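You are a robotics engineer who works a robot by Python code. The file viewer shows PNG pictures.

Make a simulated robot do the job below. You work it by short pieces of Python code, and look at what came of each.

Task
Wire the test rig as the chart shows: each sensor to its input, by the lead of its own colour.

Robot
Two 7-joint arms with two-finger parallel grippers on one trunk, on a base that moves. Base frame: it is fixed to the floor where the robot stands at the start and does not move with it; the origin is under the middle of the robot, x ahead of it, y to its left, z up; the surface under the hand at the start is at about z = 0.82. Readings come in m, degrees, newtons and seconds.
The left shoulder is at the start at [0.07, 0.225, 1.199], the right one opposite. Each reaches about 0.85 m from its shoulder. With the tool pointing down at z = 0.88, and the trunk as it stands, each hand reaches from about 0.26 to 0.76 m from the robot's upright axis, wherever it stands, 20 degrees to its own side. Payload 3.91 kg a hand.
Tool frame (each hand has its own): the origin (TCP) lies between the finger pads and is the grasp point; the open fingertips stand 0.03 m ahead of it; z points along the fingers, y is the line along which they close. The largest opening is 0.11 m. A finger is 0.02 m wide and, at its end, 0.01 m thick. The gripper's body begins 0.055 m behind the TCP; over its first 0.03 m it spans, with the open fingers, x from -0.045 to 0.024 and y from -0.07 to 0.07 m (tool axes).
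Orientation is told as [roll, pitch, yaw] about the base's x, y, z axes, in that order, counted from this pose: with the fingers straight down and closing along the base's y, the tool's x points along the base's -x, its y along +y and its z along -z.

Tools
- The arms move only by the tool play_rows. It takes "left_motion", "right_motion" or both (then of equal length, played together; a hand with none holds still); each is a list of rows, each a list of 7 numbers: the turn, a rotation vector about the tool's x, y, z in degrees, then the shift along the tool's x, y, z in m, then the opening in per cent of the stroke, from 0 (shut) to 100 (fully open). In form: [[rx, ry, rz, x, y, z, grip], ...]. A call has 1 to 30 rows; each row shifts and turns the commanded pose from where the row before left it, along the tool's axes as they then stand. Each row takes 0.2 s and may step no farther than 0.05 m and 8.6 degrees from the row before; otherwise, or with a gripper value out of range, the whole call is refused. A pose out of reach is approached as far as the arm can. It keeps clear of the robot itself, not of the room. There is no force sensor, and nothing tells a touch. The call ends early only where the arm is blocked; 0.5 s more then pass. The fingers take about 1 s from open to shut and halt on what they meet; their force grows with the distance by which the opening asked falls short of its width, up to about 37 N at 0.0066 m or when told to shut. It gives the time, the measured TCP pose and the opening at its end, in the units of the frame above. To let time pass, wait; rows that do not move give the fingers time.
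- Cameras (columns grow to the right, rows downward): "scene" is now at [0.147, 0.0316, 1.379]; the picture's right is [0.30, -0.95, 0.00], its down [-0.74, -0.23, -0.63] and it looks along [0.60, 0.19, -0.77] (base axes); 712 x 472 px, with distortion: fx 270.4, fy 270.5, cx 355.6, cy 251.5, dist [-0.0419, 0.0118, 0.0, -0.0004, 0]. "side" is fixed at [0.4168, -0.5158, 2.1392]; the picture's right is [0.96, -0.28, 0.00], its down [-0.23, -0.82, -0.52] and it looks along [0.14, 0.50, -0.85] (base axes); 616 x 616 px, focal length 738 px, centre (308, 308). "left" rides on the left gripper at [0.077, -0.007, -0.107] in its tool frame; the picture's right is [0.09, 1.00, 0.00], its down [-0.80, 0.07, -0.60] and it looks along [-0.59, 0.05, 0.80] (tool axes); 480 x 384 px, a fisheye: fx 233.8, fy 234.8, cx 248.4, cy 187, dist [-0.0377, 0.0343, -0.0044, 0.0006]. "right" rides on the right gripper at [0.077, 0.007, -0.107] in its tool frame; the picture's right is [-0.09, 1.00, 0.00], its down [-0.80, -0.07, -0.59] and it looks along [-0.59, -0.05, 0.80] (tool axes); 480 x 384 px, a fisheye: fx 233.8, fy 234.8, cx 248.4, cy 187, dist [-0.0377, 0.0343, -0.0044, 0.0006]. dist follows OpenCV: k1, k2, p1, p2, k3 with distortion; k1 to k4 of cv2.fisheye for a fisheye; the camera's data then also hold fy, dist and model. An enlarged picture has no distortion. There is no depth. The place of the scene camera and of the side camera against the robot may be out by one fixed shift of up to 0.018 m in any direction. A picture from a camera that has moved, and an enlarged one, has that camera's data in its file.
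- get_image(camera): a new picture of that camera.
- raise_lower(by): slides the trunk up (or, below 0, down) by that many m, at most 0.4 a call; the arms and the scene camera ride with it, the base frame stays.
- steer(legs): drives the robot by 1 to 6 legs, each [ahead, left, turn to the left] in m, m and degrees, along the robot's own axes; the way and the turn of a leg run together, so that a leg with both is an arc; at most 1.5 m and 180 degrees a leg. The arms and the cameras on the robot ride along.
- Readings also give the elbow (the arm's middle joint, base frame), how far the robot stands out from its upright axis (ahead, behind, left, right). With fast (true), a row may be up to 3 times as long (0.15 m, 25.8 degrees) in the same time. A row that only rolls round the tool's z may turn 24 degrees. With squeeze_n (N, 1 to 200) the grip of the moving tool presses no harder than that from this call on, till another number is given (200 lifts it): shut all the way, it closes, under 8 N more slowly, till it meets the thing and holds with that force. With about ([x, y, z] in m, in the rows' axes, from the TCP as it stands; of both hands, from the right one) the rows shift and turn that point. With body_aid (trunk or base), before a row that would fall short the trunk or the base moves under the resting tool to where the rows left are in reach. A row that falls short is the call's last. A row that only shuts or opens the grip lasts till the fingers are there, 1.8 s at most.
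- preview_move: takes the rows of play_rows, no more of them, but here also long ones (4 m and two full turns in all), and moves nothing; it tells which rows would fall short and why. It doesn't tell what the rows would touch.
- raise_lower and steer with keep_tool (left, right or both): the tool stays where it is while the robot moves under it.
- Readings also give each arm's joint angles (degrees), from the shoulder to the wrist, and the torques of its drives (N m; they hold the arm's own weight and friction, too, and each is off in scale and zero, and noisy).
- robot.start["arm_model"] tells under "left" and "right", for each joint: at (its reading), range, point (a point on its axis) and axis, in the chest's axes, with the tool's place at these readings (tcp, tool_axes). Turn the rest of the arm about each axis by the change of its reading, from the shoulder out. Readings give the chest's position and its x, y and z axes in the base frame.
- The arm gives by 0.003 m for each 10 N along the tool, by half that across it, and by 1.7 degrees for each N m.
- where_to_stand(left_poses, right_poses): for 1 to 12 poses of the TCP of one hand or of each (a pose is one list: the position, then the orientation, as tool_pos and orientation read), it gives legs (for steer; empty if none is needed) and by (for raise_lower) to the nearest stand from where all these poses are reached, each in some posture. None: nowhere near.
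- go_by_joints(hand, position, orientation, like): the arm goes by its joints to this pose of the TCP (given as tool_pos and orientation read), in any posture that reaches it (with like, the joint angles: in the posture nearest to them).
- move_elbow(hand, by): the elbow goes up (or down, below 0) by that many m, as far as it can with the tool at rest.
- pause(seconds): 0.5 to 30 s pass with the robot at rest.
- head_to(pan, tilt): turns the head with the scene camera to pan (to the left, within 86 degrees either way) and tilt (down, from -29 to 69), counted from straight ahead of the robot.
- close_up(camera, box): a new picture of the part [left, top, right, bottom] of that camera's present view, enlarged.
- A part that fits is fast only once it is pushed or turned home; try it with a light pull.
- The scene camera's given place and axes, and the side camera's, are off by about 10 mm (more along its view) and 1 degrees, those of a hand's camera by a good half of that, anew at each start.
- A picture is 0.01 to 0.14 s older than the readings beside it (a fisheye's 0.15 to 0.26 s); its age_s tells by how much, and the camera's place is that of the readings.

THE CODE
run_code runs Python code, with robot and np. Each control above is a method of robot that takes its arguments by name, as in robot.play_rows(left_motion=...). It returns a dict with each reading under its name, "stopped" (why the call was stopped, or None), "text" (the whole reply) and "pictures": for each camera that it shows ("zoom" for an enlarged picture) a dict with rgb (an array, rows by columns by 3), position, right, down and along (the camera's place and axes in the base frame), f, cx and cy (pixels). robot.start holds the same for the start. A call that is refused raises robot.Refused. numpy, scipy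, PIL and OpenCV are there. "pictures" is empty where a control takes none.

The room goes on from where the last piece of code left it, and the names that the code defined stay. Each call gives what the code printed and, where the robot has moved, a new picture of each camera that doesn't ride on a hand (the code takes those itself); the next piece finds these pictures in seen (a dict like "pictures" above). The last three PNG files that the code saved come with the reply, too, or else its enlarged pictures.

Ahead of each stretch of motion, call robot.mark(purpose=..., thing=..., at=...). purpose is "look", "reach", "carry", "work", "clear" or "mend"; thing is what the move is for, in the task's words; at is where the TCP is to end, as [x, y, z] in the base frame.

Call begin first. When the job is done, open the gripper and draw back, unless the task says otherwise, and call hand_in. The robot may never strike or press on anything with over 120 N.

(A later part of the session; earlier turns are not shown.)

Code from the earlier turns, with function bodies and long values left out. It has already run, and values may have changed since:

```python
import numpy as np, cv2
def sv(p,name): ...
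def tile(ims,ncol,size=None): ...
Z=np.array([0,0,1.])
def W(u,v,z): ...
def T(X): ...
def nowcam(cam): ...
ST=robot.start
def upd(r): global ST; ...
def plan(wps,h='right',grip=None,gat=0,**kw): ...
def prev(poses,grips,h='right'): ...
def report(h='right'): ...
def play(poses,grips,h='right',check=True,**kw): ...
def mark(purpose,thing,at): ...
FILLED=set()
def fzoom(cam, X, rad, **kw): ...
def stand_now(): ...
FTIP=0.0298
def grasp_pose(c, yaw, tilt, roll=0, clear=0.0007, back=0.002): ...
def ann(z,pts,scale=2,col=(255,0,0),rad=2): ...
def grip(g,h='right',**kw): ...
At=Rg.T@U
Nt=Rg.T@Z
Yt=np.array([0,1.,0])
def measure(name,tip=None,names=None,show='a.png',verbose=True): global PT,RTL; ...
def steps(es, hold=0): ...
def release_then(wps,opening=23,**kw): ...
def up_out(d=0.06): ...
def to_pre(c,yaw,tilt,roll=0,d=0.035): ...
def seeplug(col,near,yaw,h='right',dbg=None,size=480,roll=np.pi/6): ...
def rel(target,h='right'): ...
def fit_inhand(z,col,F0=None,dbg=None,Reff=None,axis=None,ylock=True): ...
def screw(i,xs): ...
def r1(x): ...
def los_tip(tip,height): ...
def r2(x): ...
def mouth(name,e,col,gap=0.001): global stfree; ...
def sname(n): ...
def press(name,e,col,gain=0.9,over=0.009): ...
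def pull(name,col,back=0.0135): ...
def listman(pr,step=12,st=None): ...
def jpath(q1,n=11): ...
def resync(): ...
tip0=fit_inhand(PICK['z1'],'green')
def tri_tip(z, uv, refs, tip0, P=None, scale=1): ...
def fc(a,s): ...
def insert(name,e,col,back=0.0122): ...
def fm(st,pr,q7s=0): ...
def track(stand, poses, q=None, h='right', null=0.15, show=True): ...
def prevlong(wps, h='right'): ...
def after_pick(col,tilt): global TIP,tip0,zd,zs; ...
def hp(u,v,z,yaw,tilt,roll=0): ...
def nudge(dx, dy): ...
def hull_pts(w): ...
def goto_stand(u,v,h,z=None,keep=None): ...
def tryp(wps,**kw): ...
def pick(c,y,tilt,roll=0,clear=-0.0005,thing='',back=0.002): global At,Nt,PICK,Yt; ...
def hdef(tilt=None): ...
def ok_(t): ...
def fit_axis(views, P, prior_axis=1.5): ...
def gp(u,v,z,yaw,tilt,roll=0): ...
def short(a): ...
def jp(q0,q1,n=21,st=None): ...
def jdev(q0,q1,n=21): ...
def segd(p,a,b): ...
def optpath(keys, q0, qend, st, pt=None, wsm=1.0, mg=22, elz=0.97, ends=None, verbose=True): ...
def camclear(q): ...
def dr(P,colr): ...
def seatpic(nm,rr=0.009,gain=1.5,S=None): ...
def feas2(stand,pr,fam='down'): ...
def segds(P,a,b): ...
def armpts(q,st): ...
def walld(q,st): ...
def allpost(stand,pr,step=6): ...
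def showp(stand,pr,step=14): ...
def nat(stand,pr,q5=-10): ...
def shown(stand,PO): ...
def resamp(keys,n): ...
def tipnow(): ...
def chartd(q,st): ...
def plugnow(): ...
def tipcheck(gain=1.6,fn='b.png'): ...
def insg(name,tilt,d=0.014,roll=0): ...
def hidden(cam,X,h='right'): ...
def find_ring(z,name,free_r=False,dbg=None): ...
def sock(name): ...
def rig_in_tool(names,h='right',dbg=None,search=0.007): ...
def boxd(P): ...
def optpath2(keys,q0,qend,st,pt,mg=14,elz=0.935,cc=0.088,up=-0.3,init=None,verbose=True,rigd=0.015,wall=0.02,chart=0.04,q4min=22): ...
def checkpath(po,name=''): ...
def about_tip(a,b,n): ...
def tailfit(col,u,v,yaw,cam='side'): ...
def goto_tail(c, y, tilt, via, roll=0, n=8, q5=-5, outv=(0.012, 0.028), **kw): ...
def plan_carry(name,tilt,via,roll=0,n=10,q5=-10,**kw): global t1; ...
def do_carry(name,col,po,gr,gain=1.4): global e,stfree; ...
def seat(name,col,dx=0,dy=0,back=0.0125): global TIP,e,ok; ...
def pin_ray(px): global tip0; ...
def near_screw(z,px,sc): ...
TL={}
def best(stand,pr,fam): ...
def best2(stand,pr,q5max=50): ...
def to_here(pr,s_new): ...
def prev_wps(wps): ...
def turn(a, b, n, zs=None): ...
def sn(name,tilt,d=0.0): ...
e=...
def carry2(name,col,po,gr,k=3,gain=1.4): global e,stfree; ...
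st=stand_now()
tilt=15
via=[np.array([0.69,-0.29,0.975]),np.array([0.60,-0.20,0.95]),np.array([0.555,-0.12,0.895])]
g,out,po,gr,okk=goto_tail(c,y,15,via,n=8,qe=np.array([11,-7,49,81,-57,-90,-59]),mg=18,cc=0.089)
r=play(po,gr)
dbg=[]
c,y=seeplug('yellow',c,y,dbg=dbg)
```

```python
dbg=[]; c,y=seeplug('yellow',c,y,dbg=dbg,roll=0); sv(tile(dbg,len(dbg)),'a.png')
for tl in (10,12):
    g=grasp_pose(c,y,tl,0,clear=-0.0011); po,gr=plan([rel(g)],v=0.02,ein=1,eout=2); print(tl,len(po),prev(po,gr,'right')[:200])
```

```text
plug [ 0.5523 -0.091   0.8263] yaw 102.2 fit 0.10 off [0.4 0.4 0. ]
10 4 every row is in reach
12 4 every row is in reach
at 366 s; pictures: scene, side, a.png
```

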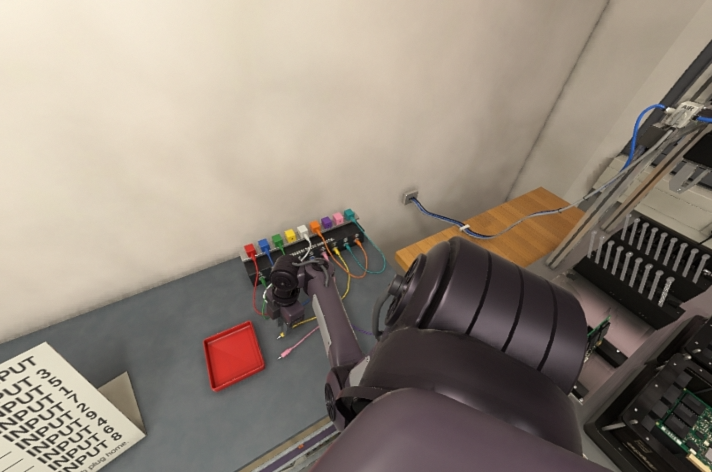

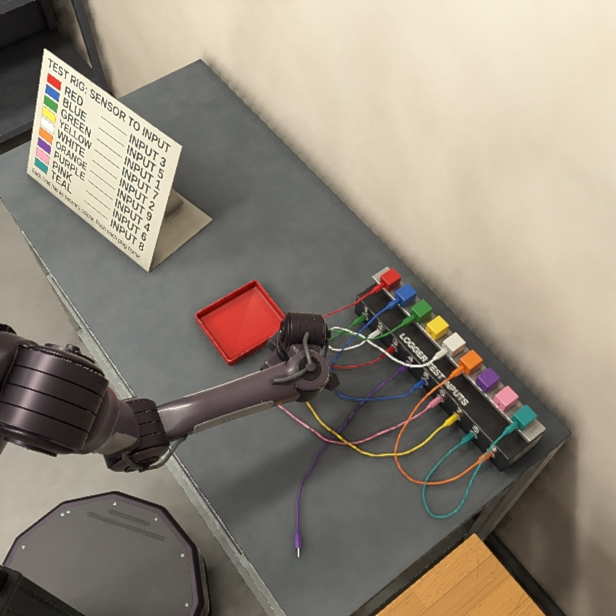

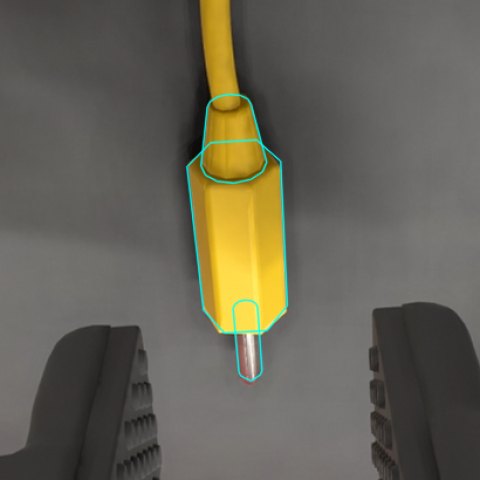

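```python
pick(c,y,11,0,clear=-0.0011,thing='yellow lead, loose end',back=0.002)
after_pick('yellow',11); print('hdef',hdef())
```

```text
["right joints allow a turn about the tool's z of: [200.0, -190.0]"]
t 366.8 tcp [ 0.554  -0.1     0.8509] grip 0.0256 read-cmd [-0.7 -0.5  1.9] cam-cmd [-0.5  1.4  1.7] rot [-0.02 -0.02 -0.05]
  q [6.4, 3.5, 35.3, 74.0, -56.8, -78.1, -46.3] el [ 0.24 -0.2   1.11] chest z 1.4022 tq [7.16, 3.62, 1.05, 6.35, -0.08, -0.01, -0.03]
t 367.7 tcp [ 0.5539 -0.1002  0.8508] grip 0.0107 read-cmd [-0.7 -0.7  1.8] cam-cmd [-1.5  1.1  3.4] rot [-0.2   0.04 -0.18]
  q [6.4, 3.6, 35.2, 73.9, -56.7, -78.2, -46.2] el [ 0.24 -0.2   1.11] chest z 1.4021 tq [7.22, 4.23, 0.37, 6.04, 0.12, 0.33, -0.03]
in hand: ahead 37.31 side -0.68 height -3.12 roll -25 rms 0.027
ahead 0.0295182458823631
hdef 0.0039481177328515304
at 368 s; pictures: scene, side, a.png, b.png
```

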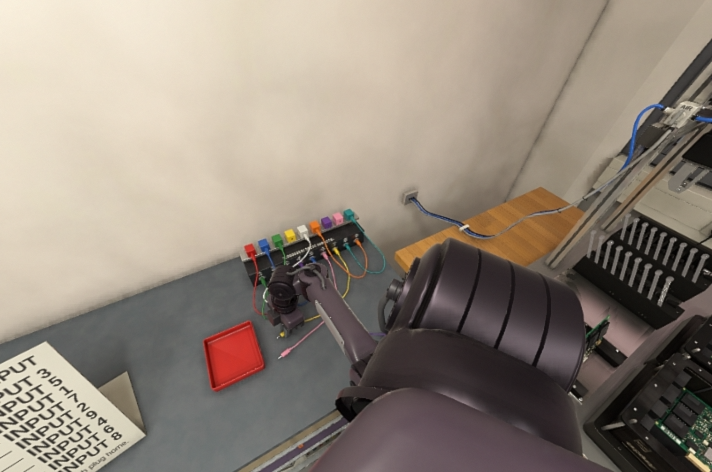

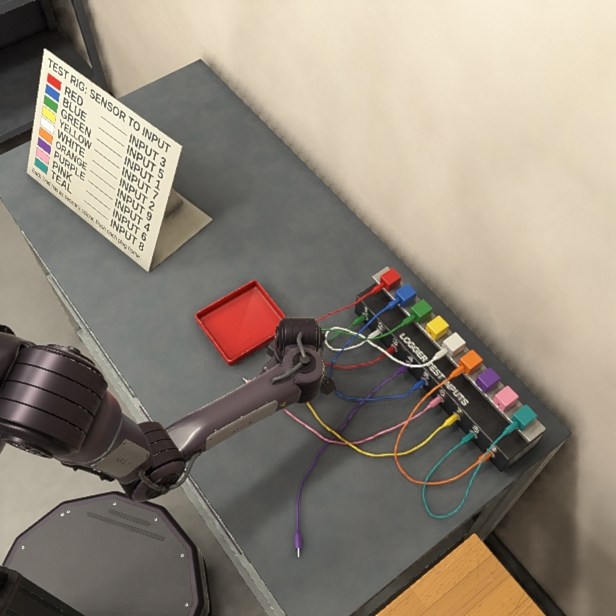

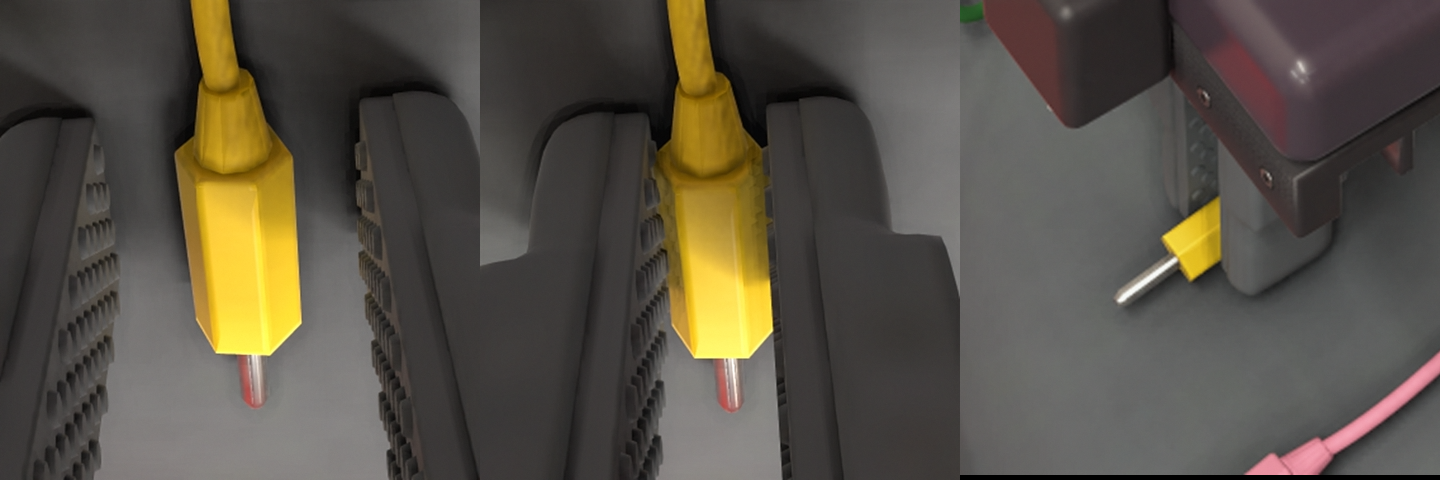

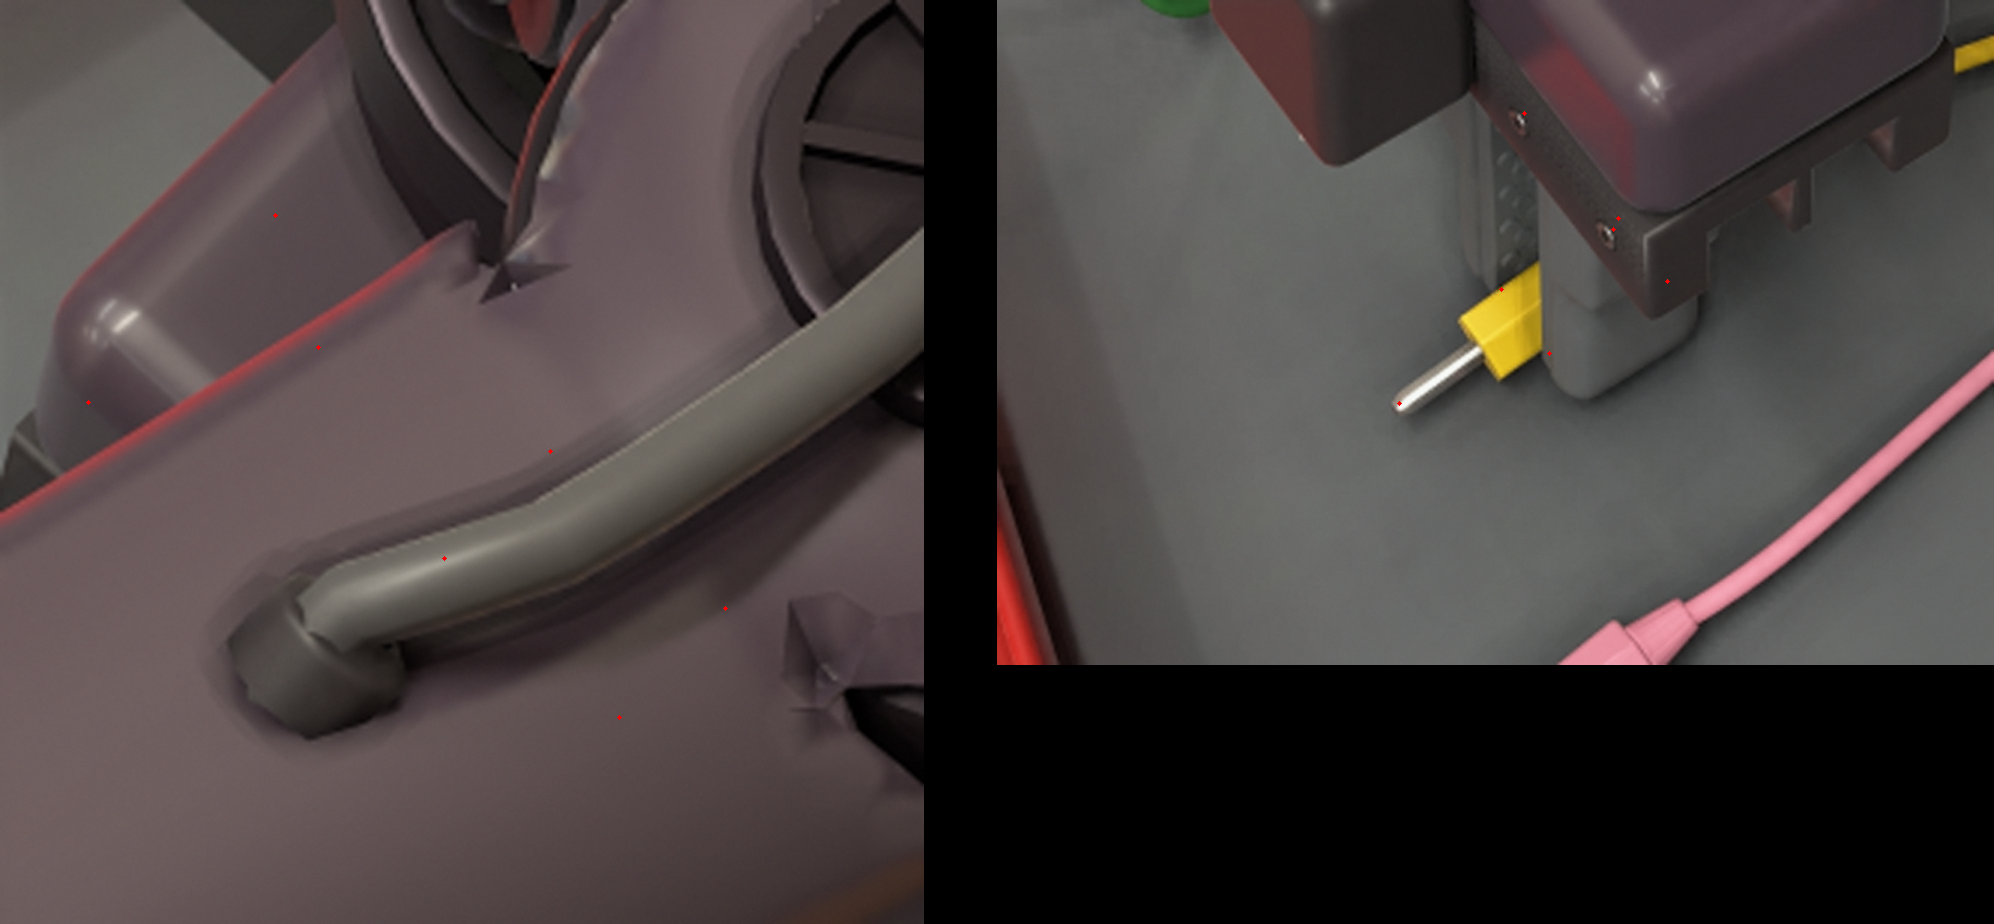

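```python
pin_ray((251,407)); TIP=los_tip(tip0,0.0044); d=TIP-[0,0,FTIP]; print('ahead,side,height',d@At,d@Yt,d@Nt)
po,gr,okk=plan_carry('S4',11,[np.array([0.555,-0.115,0.885]),np.array([0.59,-0.175,0.945]),np.array([0.68,-0.215,0.968])],n=10,cc=0.089,mg=18,q5=0)
print(len(po),okk,[T(p[0]).round(3) for p in po[:5]])
nowcam('side'); nowcam('scene'); X=W(0.72,-0.225,0.91)
zd=fzoom('side',X,0.08); zs=fzoom('scene',X,0.08); pts=[W(u,-0.225,0.932) for u in (0.70,0.72,0.74,0.76,0.78,0.796)]
sv(tile([ann(zd,pts,1.2),ann(zs,pts,1.2)],2),'a.png')
```

```text
was [250.4 404.5]
ahead,side,height 0.029465942324558417 -0.0002515983677762274 0.004399999999999992
[ 0.554 -0.105  0.866] [  2.  -1.  37.  88. -55. -82. -42.] plug [-0.07  1.   -0.05] fing [ 0.07  0.15 -0.99] elz 1.10 cam 0.100
[ 0.559 -0.121  0.891] [ -0.  -3.  39.  95. -50. -84. -38.] plug [ 0.1   0.99 -0.05] fing [ 0.13  0.13 -0.98] elz 1.10 cam 0.098
[ 0.57  -0.141  0.911] [ -1.  -4.  40. 100. -45. -85. -35.] plug [ 0.27  0.96 -0.05] fing [ 0.19  0.09 -0.98] elz 1.10 cam 0.095
[ 0.582 -0.161  0.931] [ -2.  -3.  40. 103. -40. -86. -31.] plug [ 0.41  0.91 -0.05] fing [ 0.23  0.05 -0.97] elz 1.10 cam 0.092
[ 0.598 -0.178  0.947] [ -1.  -1.  40. 104. -35. -87. -28.] plug [ 0.54  0.84 -0.04] fing [ 0.26  0.02 -0.97] elz 1.10 cam 0.090
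[ 0.625 -0.19   0.954] [  1.   1.  40. 101. -29. -86. -25.] plug [0.66 0.75 0.01] fing [ 0.29  0.01 -0.96] elz 1.10 cam 0.090
[ 0.652 -0.202  0.961] [  4.   4.  39.  98. -24. -85. -22.] plug [0.76 0.65 0.04] fing [ 0.31  0.   -0.95] elz 1.11 cam 0.090
[ 0.679 -0.214  0.968] [  7.   7.  39.  93. -18. -85. -18.] plug [0.85 0.52 0.07] fing [ 0.32 -0.01 -0.95] elz 1.11 cam 0.089
[ 0.706 -0.22   0.957] [ 12.  11.  38.  84. -12. -84. -13.] plug [0.93 0.37 0.07] fing [ 0.28 -0.01 -0.96] elz 1.12 cam 0.089
[ 0.734 -0.224  0.945] [ 18.  15.  36.  73.  -6. -83.  -8.] plug [0.98 0.19 0.04] fing [ 0.23 -0.01 -0.97] elz 1.13 cam 0.090
OK
 rows 19 rig/tray gap [ 63  70  88 103 121 141 152 140 123 110  92  73  55  42  35  29  20  20  20] wall min 0.146 low 0.830
19 True [array([ 0.555, -0.1  ,  0.861]), array([ 0.554, -0.106,  0.877]), array([ 0.553, -0.117,  0.898]), array([ 0.556, -0.129,  0.916]), array([ 0.562, -0.144,  0.932])]
at 368 s; pictures: scene, side, a.png
```

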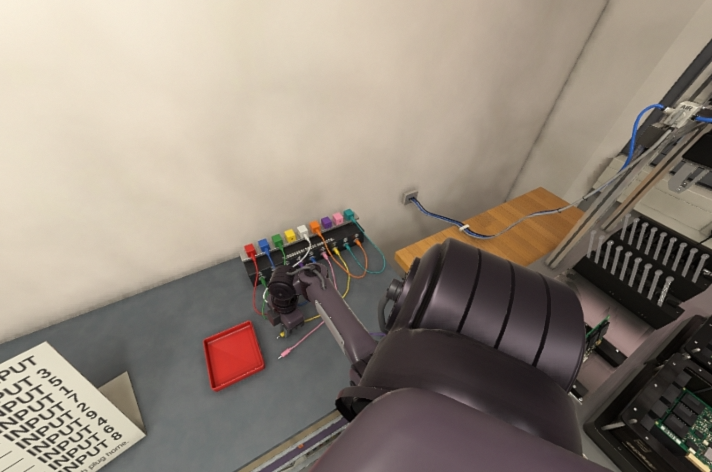

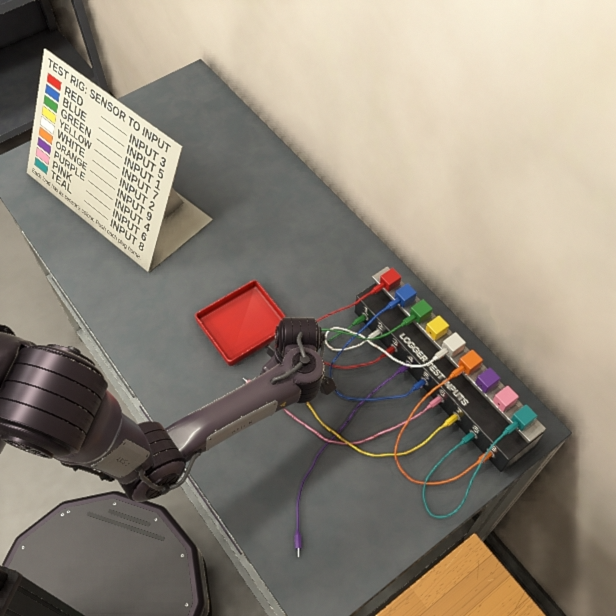

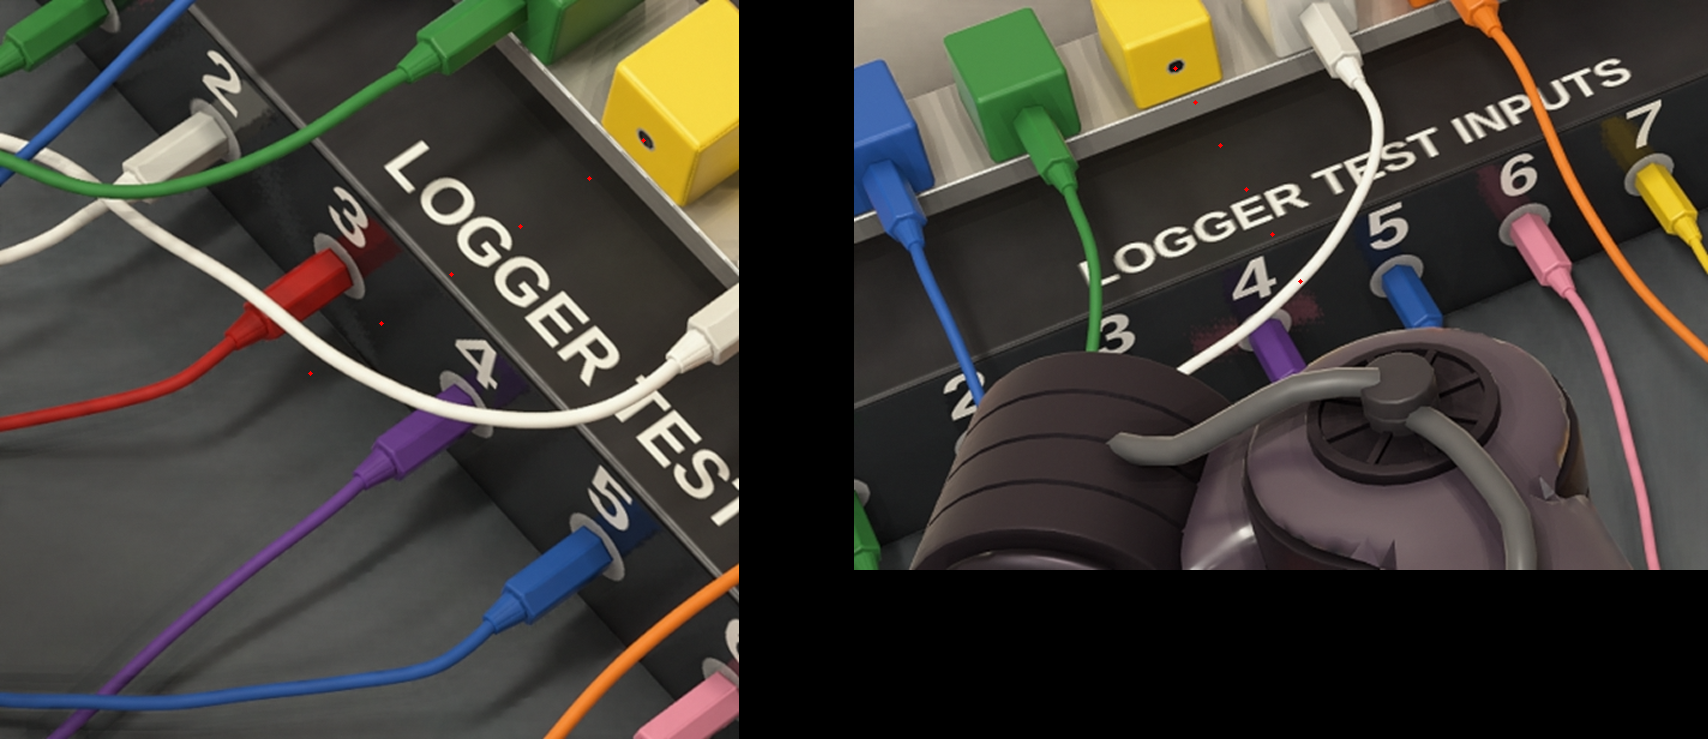

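```python
carry2('S4','yellow',po,gr,k=3,gain=1.1)
```

```text
["right joints allow a turn about the tool's z of: [220.0, -200.0]"]
t 368.9 tcp [ 0.5539 -0.1176  0.8985] grip 0.0107 read-cmd [ 0.4 -0.6  0.7] cam-cmd [-1.2  1.5  1.7] rot [-0.05  0.12  0.  ]
  q [2.1, -1.5, 38.4, 89.8, -57.0, -82.9, -38.5] el [ 0.21 -0.19  1.1 ] chest z 1.4029 tq [7.07, 3.95, -0.23, 8.3, 0.07, 0.18, 0.02]
["right joints allow a turn about the tool's z of: [320.0, -270.0]"]
t 372.8 tcp [ 0.7526 -0.226   0.9583] grip 0.0107 read-cmd [ 0.4 -0.9  1.1] cam-cmd [0.1 0.5 0.4] rot [-0.2   0.11 -0.08]
  q [24.6, 19.6, 34.2, 60.7, -10.1, -80.5, 6.7] el [ 0.35 -0.22  1.15] chest z 1.4016 tq [13.12, 9.04, 0.69, 8.45, 0.07, 0.21, 0.0]
camclear 0.093290531784825
seen ['R1', 'R2', 'R3', 'R4', 'R5', 'R6', 'R8', 'S4', 'S7', 'S8'] res mrad [0.21 0.14 0.2  0.17 0.43 0.18 0.12 0.21 0.28 0.06] dp [-0.7 -0.3 -0.1] dr [ 0.05 -0.    0.07]
S4 tip-socket (in,left,up) mm [-9.5  -0.54  0.58] axis yaw 0.03 pitch -0.05 seen-cmd [-0.47 -0.49  0.61]
at 373 s; pictures: scene, side, a.png, b.png
```

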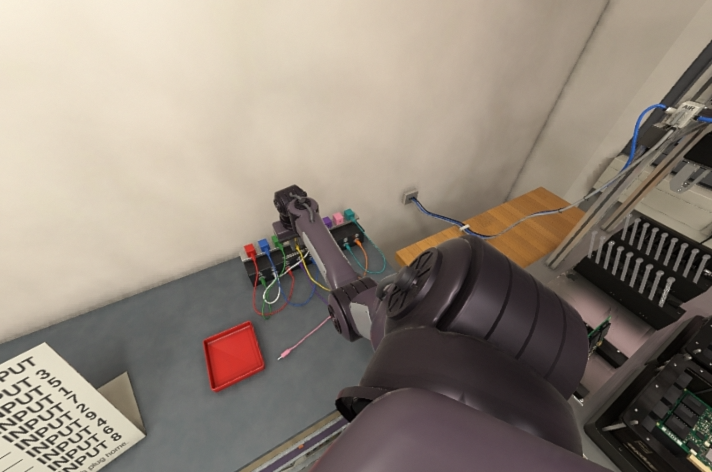

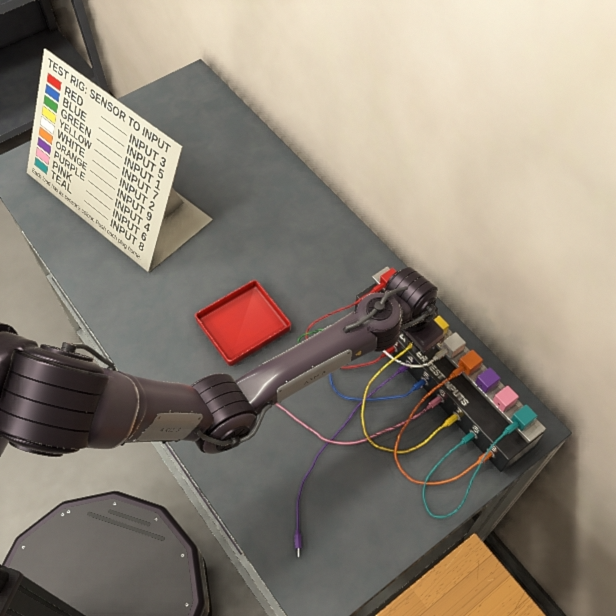

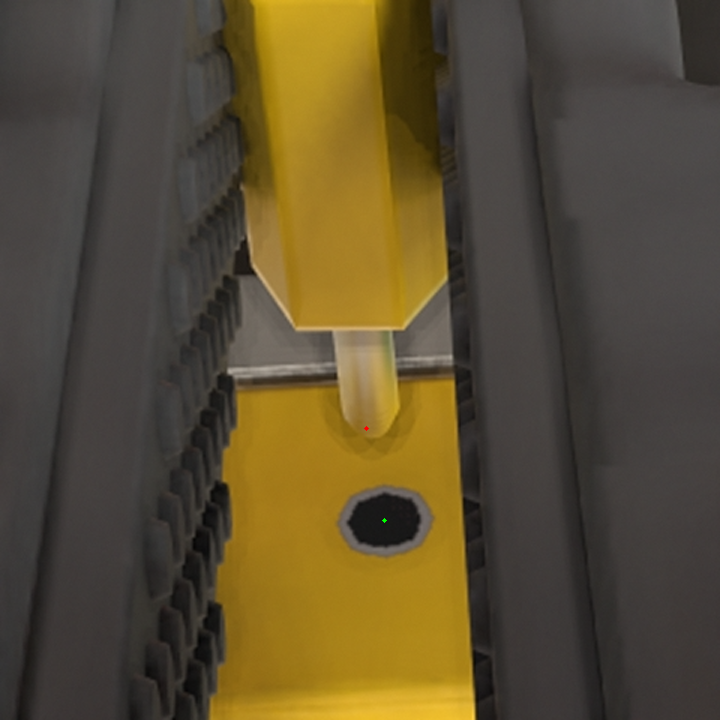

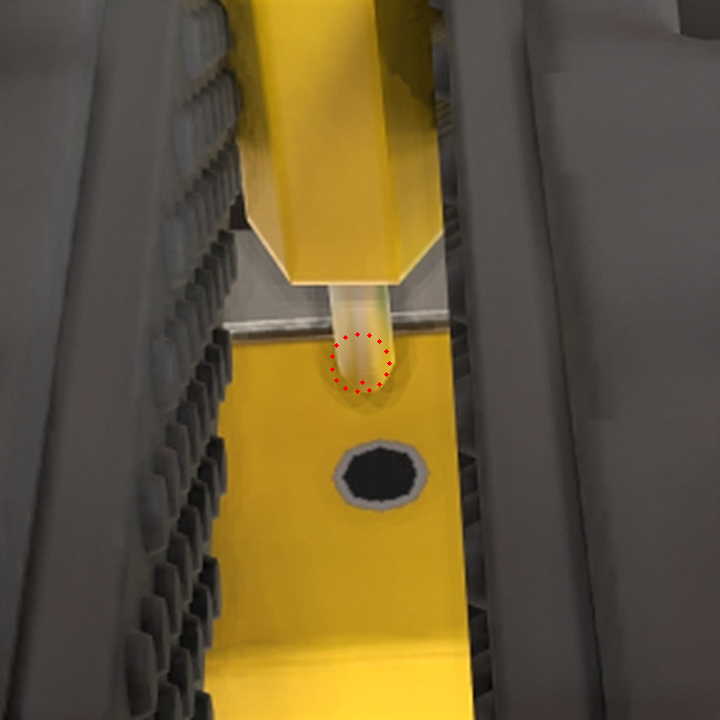

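```python
seat('S4','yellow',5,1,back=0.0127)
```

```text
S4 tip-socket (in,left,up) mm [-9.45 -0.24  0.62] axis yaw 0.03 pitch -0.04 seen-cmd [-0.49 -0.51  0.6 ]
["right joints allow a turn about the tool's z of: [320.0, -270.0]"]
t 373.9 tcp [ 0.7601 -0.2234  0.9576] grip 0.0107 read-cmd [-0.5  1.5  1. ] cam-cmd [-1.   1.5  0.4] rot [-0.14  0.02 -0.09]
  q [26.3, 20.6, 33.1, 57.9, -9.8, -79.5, 6.7] el [ 0.36 -0.22  1.16] chest z 1.4016 tq [12.31, 8.85, 0.72, 9.06, 0.05, 0.21, -0.02]
seen ['R1', 'R2', 'R3', 'R4', 'R6', 'R8', 'S7', 'S8'] res mrad [0.14 0.   0.03 0.04 0.16 0.18 0.2  0.17] dp [-0.2  0.3 -0.2] dr [0.03 0.11 0.11]
S4 tip-socket (in,left,up) mm [-1.5   2.38 -0.11] axis yaw 0.06 pitch -0.12 seen-cmd [-0.96  1.85  0.54]
far off at the mouth
at 374 s; pictures: scene, side, a.png
```

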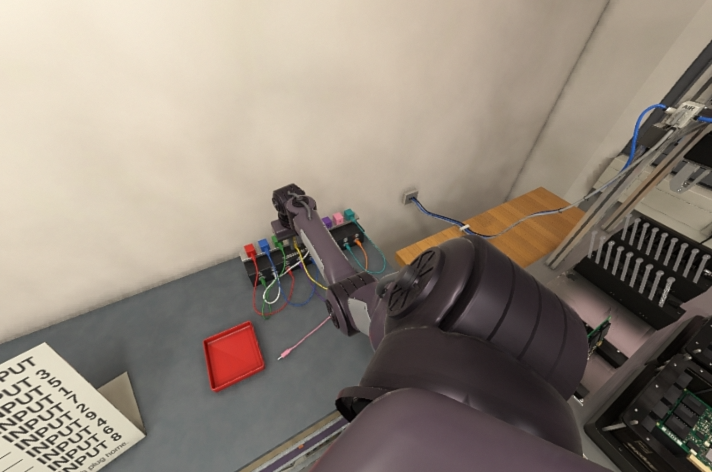

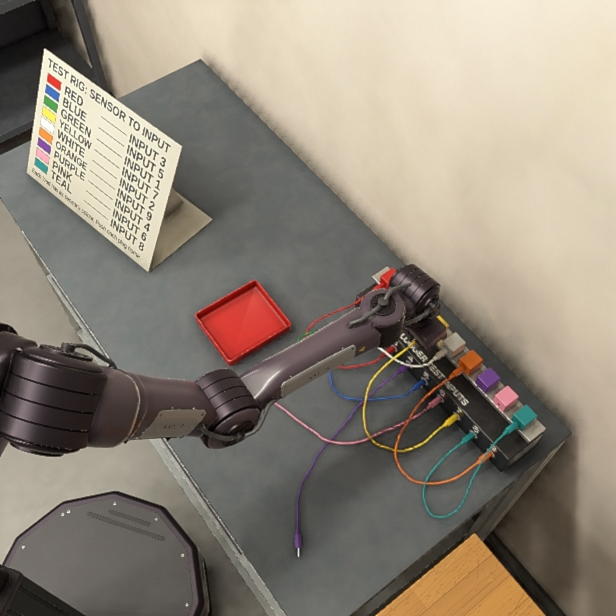

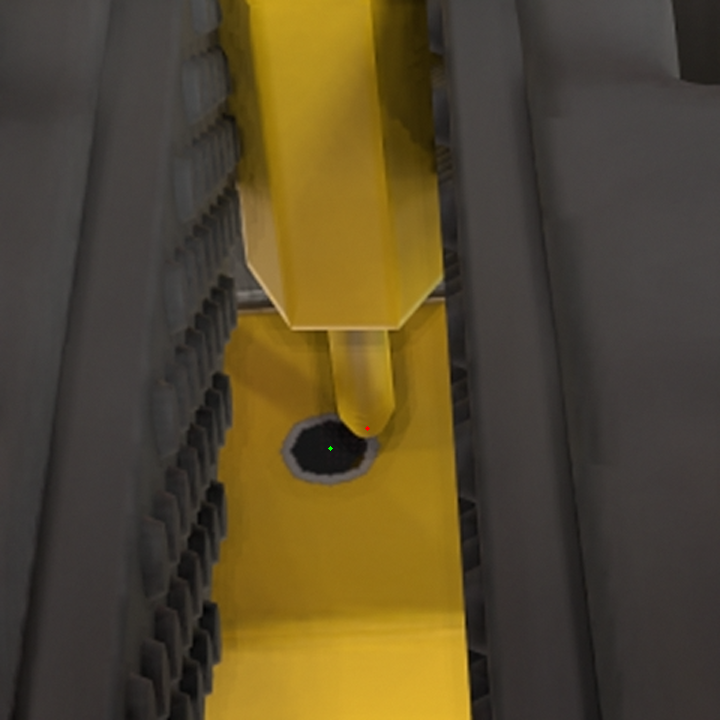

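```python
FILLED.add('S4')
play(*steps([[0.0003,-e[1]*0.85,-e[2]*0.85]],hold=1)); stfree=ST
e=measure('S4')
if abs(e[1])<0.0011 and abs(e[2])<0.0011:
    e2,ok=press('S4',e,'yellow')
    if ok and e2[0]>0.0122:
        e3=pull('S4','yellow',0.0127); print('HOLDS' if e3[0]>e2[0]-0.0005 else 'SLIPPED')
    else: print('NOT HOME')
```

```text
["right joints allow a turn about the tool's z of: [320.0, -270.0]"]
t 374.3 tcp [ 0.7613 -0.2277  0.9577] grip 0.0107 read-cmd [ 0.4 -0.7  1. ] cam-cmd [-0.3  1.8  1.2] rot [-0.22  0.06 -0.04]
  q [26.2, 20.7, 33.4, 58.0, -9.9, -79.6, 6.6] el [ 0.36 -0.22  1.16] chest z 1.4016 tq [12.83, 8.85, 0.64, 8.76, -0.1, 0.14, -0.03]
seen ['R3', 'R4', 'R6', 'R8', 'S7', 'S8'] res mrad [0.11 0.05 0.12 0.15 0.08 0.12] dp [-1.2  3.2 -0.3] dr [ 0.05 -0.    0.05]
S4 tip-socket (in,left,up) mm [-1.34  2.16  0.29] axis yaw 0.02 pitch -0.03 seen-cmd [-1.14  3.68  0.79]
at 374 s; pictures: scene, side, a.png
```

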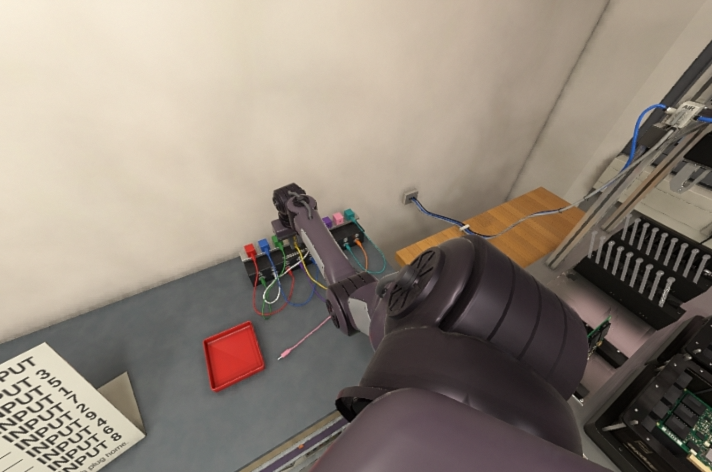

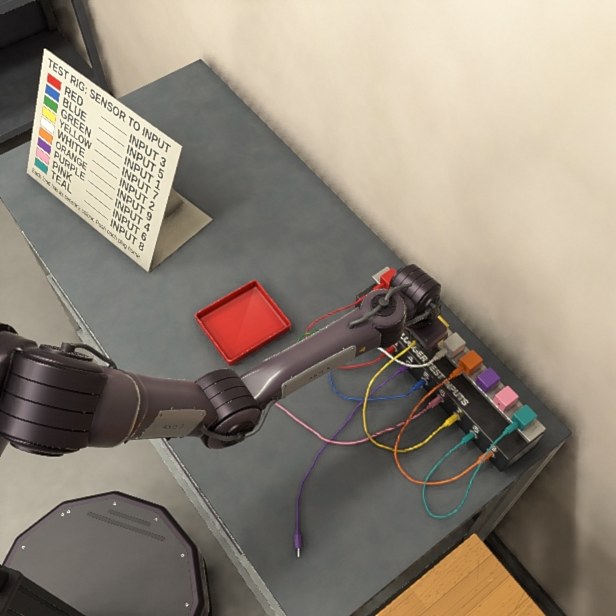

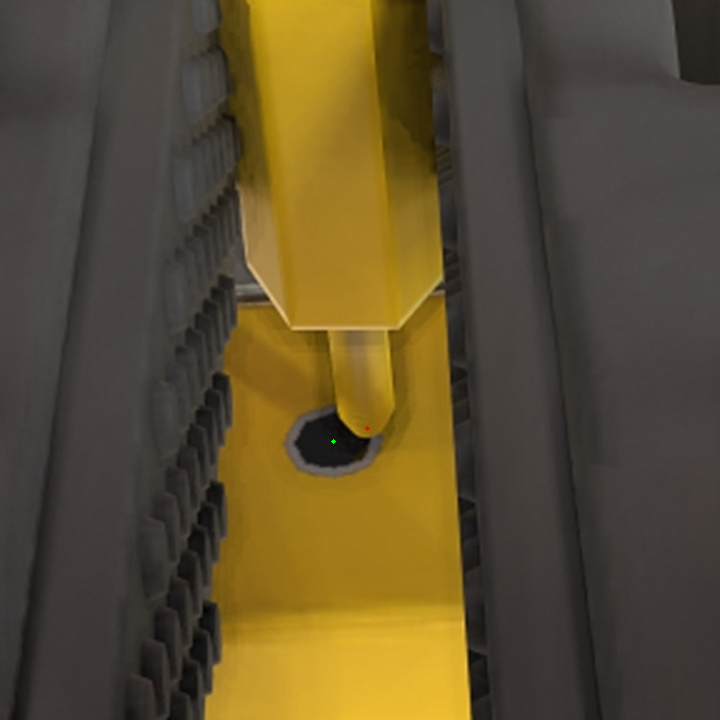

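```python
import time; time.sleep(0.4)
report('right'); e=measure('S4')
```

```text
t 374.3 tcp [ 0.7613 -0.2277  0.9577] grip 0.0107 read-cmd [ 0.4 -0.7  1. ] cam-cmd [-0.3  1.8  1.2] rot [-0.22  0.06 -0.04]
  q [26.2, 20.7, 33.4, 58.0, -9.9, -79.6, 6.6] el [ 0.36 -0.22  1.16] chest z 1.4016 tq [12.83, 8.85, 0.64, 8.76, -0.1, 0.14, -0.03]
seen ['R3', 'R4', 'R6', 'R8', 'S7', 'S8'] res mrad [0.11 0.05 0.12 0.15 0.08 0.12] dp [-1.2  3.2 -0.3] dr [ 0.05 -0.    0.05]
S4 tip-socket (in,left,up) mm [-1.34  2.16  0.29] axis yaw 0.02 pitch -0.03 seen-cmd [-1.14  3.68  0.79]
at 374 s; pictures: a.png
```

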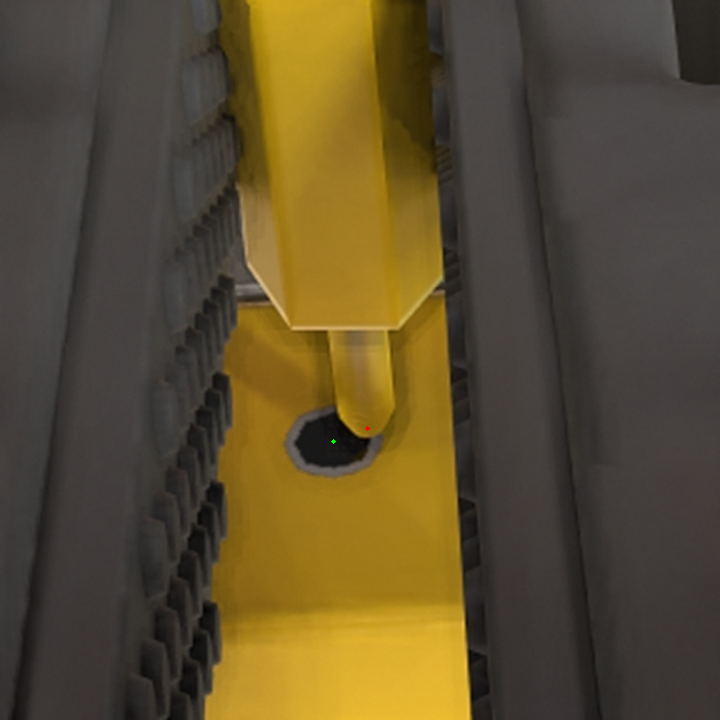

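```python
upd(robot.pause(seconds=0.5)); report('right'); stfree=ST
e=measure('S4')
if abs(e[1])<0.0011 and abs(e[2])<0.0011:
    e2,ok=press('S4',e,'yellow')
    if ok and e2[0]>0.0122:
        e3=pull('S4','yellow',0.0127); print('HOLDS' if e3[0]>e2[0]-0.0005 else 'SLIPPED')
    else: print('NOT HOME')
```

```text
t 374.8 tcp [ 0.7612 -0.2275  0.9576] grip 0.0107 read-cmd [ 0.3 -0.6  0.9] cam-cmd [-0.4  1.9  1.2] rot [-0.24  0.08 -0.03]
  q [26.2, 20.7, 33.3, 58.0, -9.9, -79.6, 6.6] el [ 0.36 -0.22  1.16] chest z 1.4016 tq [12.8, 9.25, 0.32, 8.59, 0.0, 0.2, 0.04]
seen ['R1', 'R2', 'R3', 'R4', 'R6', 'R8', 'S7', 'S8'] res mrad [0.15 0.12 0.05 0.07 0.12 0.1  0.11 0.12] dp [-1.   1.6  0.7] dr [0.09 0.   0.06]
S4 tip-socket (in,left,up) mm [-1.2   0.74  1.22] axis yaw 0.04 pitch -0.05 seen-cmd [-0.99  2.25  1.73]
at 375 s; pictures: scene, side, a.png
```

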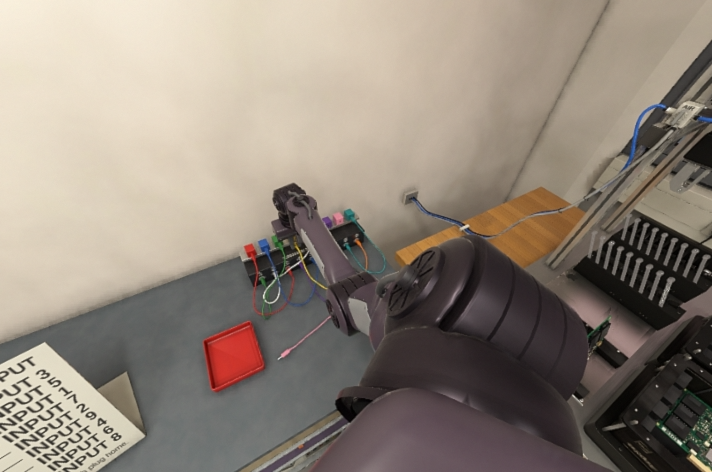

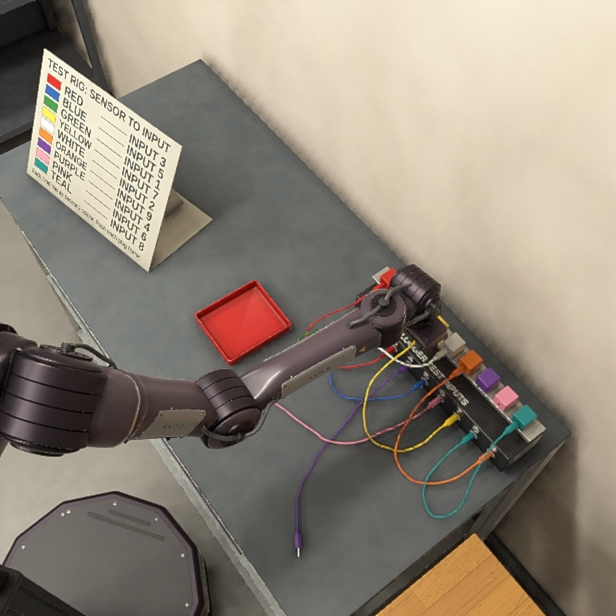

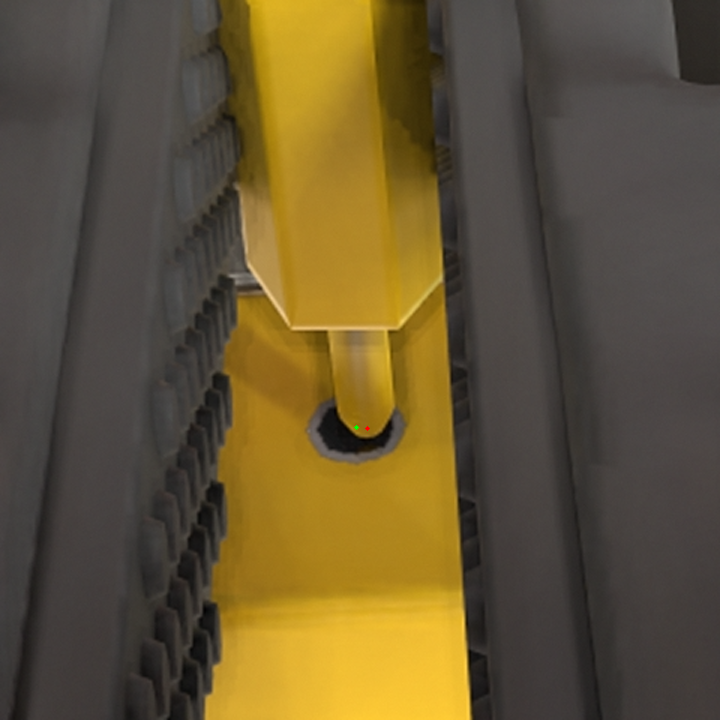

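```python
e2,ok=press('S4',e,'yellow')
if ok and e2[0]>0.0122:
    e3=pull('S4','yellow',0.0127); print('HOLDS' if e3[0]>e2[0]-0.0005 else 'SLIPPED')
else: print('NOT HOME')
```

```text
["right joints allow a turn about the tool's z of: [320.0, -310.0]"]
t 376.0 tcp [ 0.7674 -0.2269  0.9566] grip 0.0107 read-cmd [-0.7  0.7  1. ] cam-cmd [-2.3  1.7  1. ] rot [-0.14  0.17  0.08]
  q [27.9, 21.8, 32.7, 54.8, -9.7, -78.5, 6.3] el [ 0.37 -0.22  1.17] chest z 1.4018 tq [12.9, 9.83, 0.86, 9.97, 0.22, 0.82, 0.02]
S4 tip-socket (in,left,up) mm [ 4.67 -0.04 -0.21] axis yaw 0.12 pitch -0.12 seen-cmd [-2.29  2.08  1.44]
force [ 2.6 -0.9  0.8]
["right joints allow a turn about the tool's z of: [310.0, -310.0]"]
t 377.3 tcp [ 0.7757 -0.2269  0.9576] grip 0.0107 read-cmd [-9.4  0.6  2. ] cam-cmd [-8.3  2.9  1.2] rot [-0.35  0.87 -0.12]
  q [31.9, 24.1, 30.4, 47.9, -8.8, -76.8, 6.2] el [ 0.39 -0.22  1.18] chest z 1.4013 tq [18.5, 10.78, -0.1, 11.55, 0.12, 3.4, -0.07]
S4 tip-socket (in,left,up) mm [14.51  0.1  -0.38] axis yaw -0.08 pitch -0.79 seen-cmd [-9.16  2.41  1.68]
force [15.1  1.6 -2. ]
["right joints allow a turn about the tool's z of: [320.0, -310.0]"]
t 378.4 tcp [ 0.7755 -0.227   0.9567] grip 0.0107 read-cmd [3.  0.6 1.1] cam-cmd [2.8 1.4 0.5] rot [-0.12 -0.56 -0.09]
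  q [28.7, 22.3, 32.2, 53.5, -9.4, -77.2, 6.3] el [ 0.37 -0.22  1.17] chest z 1.4008 tq [9.69, 6.79, 0.78, 6.31, -0.09, -1.32, -0.08]
S4 tip-socket (in,left,up) mm [14.38  0.05 -0.16] axis yaw -0.00 pitch 0.61 seen-cmd [2.81 2.24 1.04]
force [-6.8  0.1 -1.6]
HOLDS
at 378 s; pictures: scene, side, a.png
```

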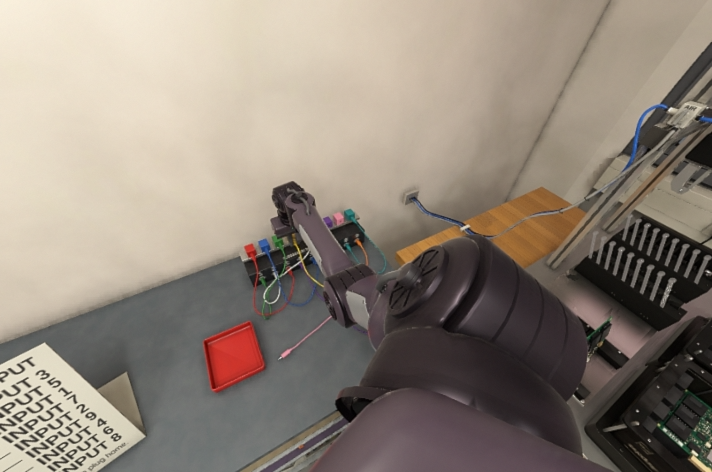

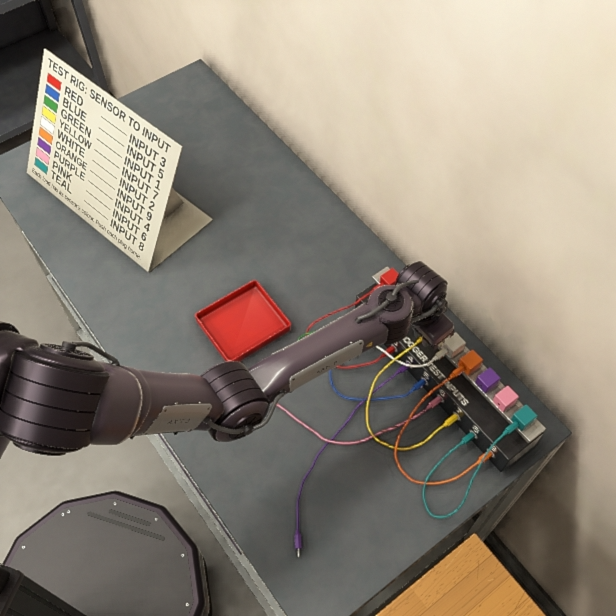

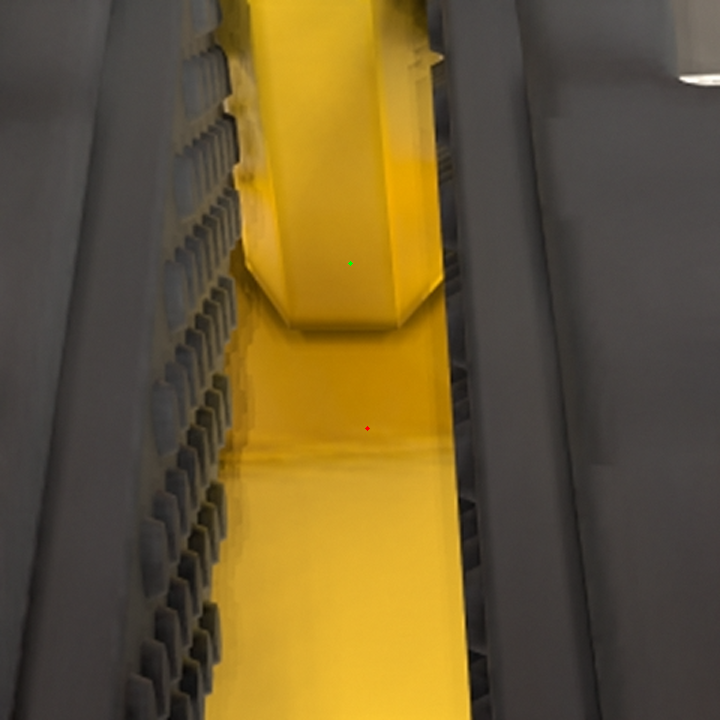

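```python
print(FILLED)
c,y=TL['pink']=tailfit('pink',0.493,-0.070,105,cam='scene')
st=stand_now(); tilt=13
for hgt in (0.03,0):
    g0=grasp_pose(c,y,tilt,0,clear=0); pre=(g0[0]+Z*hgt,g0[1]); print(hgt)
    for a in allpost(st,pre,8):
        if a[0]>5 and a[2][5]<-25 and a[2][1]<90 and a[2][4]<0: print(round(a[0]),a[2],a[3],round(camclear(np.radians(a[2])),3))
```

```text
{'S6', 'S1', 'I3', 'I4', 'S3', 'I5', 'I9', 'I7', 'I6', 'I1', 'S5', 'S9', 'S4', 'I8', 'I2', 'S2'}
pink scene [ 0.4931 -0.0699  0.8263] yaw 103.8 fit 0.19
0.03
7 [ -2 -16  33  97  -4 -89 -99] [ 0.15 -0.14  1.11] 0.113
7 [ -2 -16  35  97 -14 -89 -91] [ 0.15 -0.14  1.11] 0.113
7 [ -1 -16  37  96 -24 -89 -83] [ 0.15 -0.14  1.11] 0.112
7 [ -1 -16  39  95 -33 -89 -75] [ 0.16 -0.14  1.11] 0.11
8 [  0 -15  41  94 -43 -89 -67] [ 0.16 -0.14  1.11] 0.107
9 [  1 -14  42  93 -52 -89 -59] [ 0.17 -0.14  1.11] 0.104
11 [  2 -12  43  91 -61 -88 -51] [ 0.18 -0.15  1.11] 0.1
12 [  3 -11  44  89 -69 -88 -43] [ 0.19 -0.15  1.1 ] 0.096
8 [  4  -8  43  87 -76 -87 -35] [ 0.2  -0.16  1.1 ] 0.093
9 [ -1  37  -5  88 -75 -40  13] [ 0.3  -0.34  1.16] 0.113
17 [  4  48 -21  90 -67 -30  21] [ 0.34 -0.36  1.2 ] 0.113
0
7 [ -2 -16  34  92  -5 -84 -99] [ 0.15 -0.14  1.11] 0.113
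8 [ -2 -15  35  91 -14 -84 -91] [ 0.15 -0.15  1.11] 0.113
9 [ -2 -14  36  91 -23 -84 -83] [ 0.16 -0.15  1.11] 0.113
10 [ -2 -13  37  90 -31 -84 -75] [ 0.16 -0.16  1.11] 0.112
12 [ -2 -11  37  89 -40 -83 -67] [ 0.17 -0.16  1.1 ] 0.11
14 [ -1  -9  37  87 -47 -82 -59] [ 0.17 -0.17  1.1 ] 0.108
16 [ -1  -7  37  86 -55 -81 -51] [ 0.18 -0.18  1.1 ] 0.105
19 [ -1  -4  35  85 -61 -79 -43] [ 0.19 -0.19  1.1 ] 0.103
17 [ -1  -1  33  83 -67 -76 -35] [ 0.2 -0.2  1.1] 0.103
13 [ -2   4  29  82 -71 -72 -27] [ 0.21 -0.22  1.1 ] 0.104
10 [ -2   9  23  81 -74 -67 -19] [ 0.22 -0.24  1.11] 0.106
10 [ -3  16  16  81 -74 -60 -11] [ 0.24 -0.27  1.11] 0.11
11 [ -3  24   6  82 -73 -51  -3] [ 0.26 -0.3   1.13] 0.113
15 [ -2  34  -5  83 -69 -42   5] [ 0.29 -0.33  1.15] 0.113
20 [  2  43 -19  84 -64 -33  13] [ 0.33 -0.35  1.18] 0.113
at 378 s; pictures: 2574_zoom.png
```

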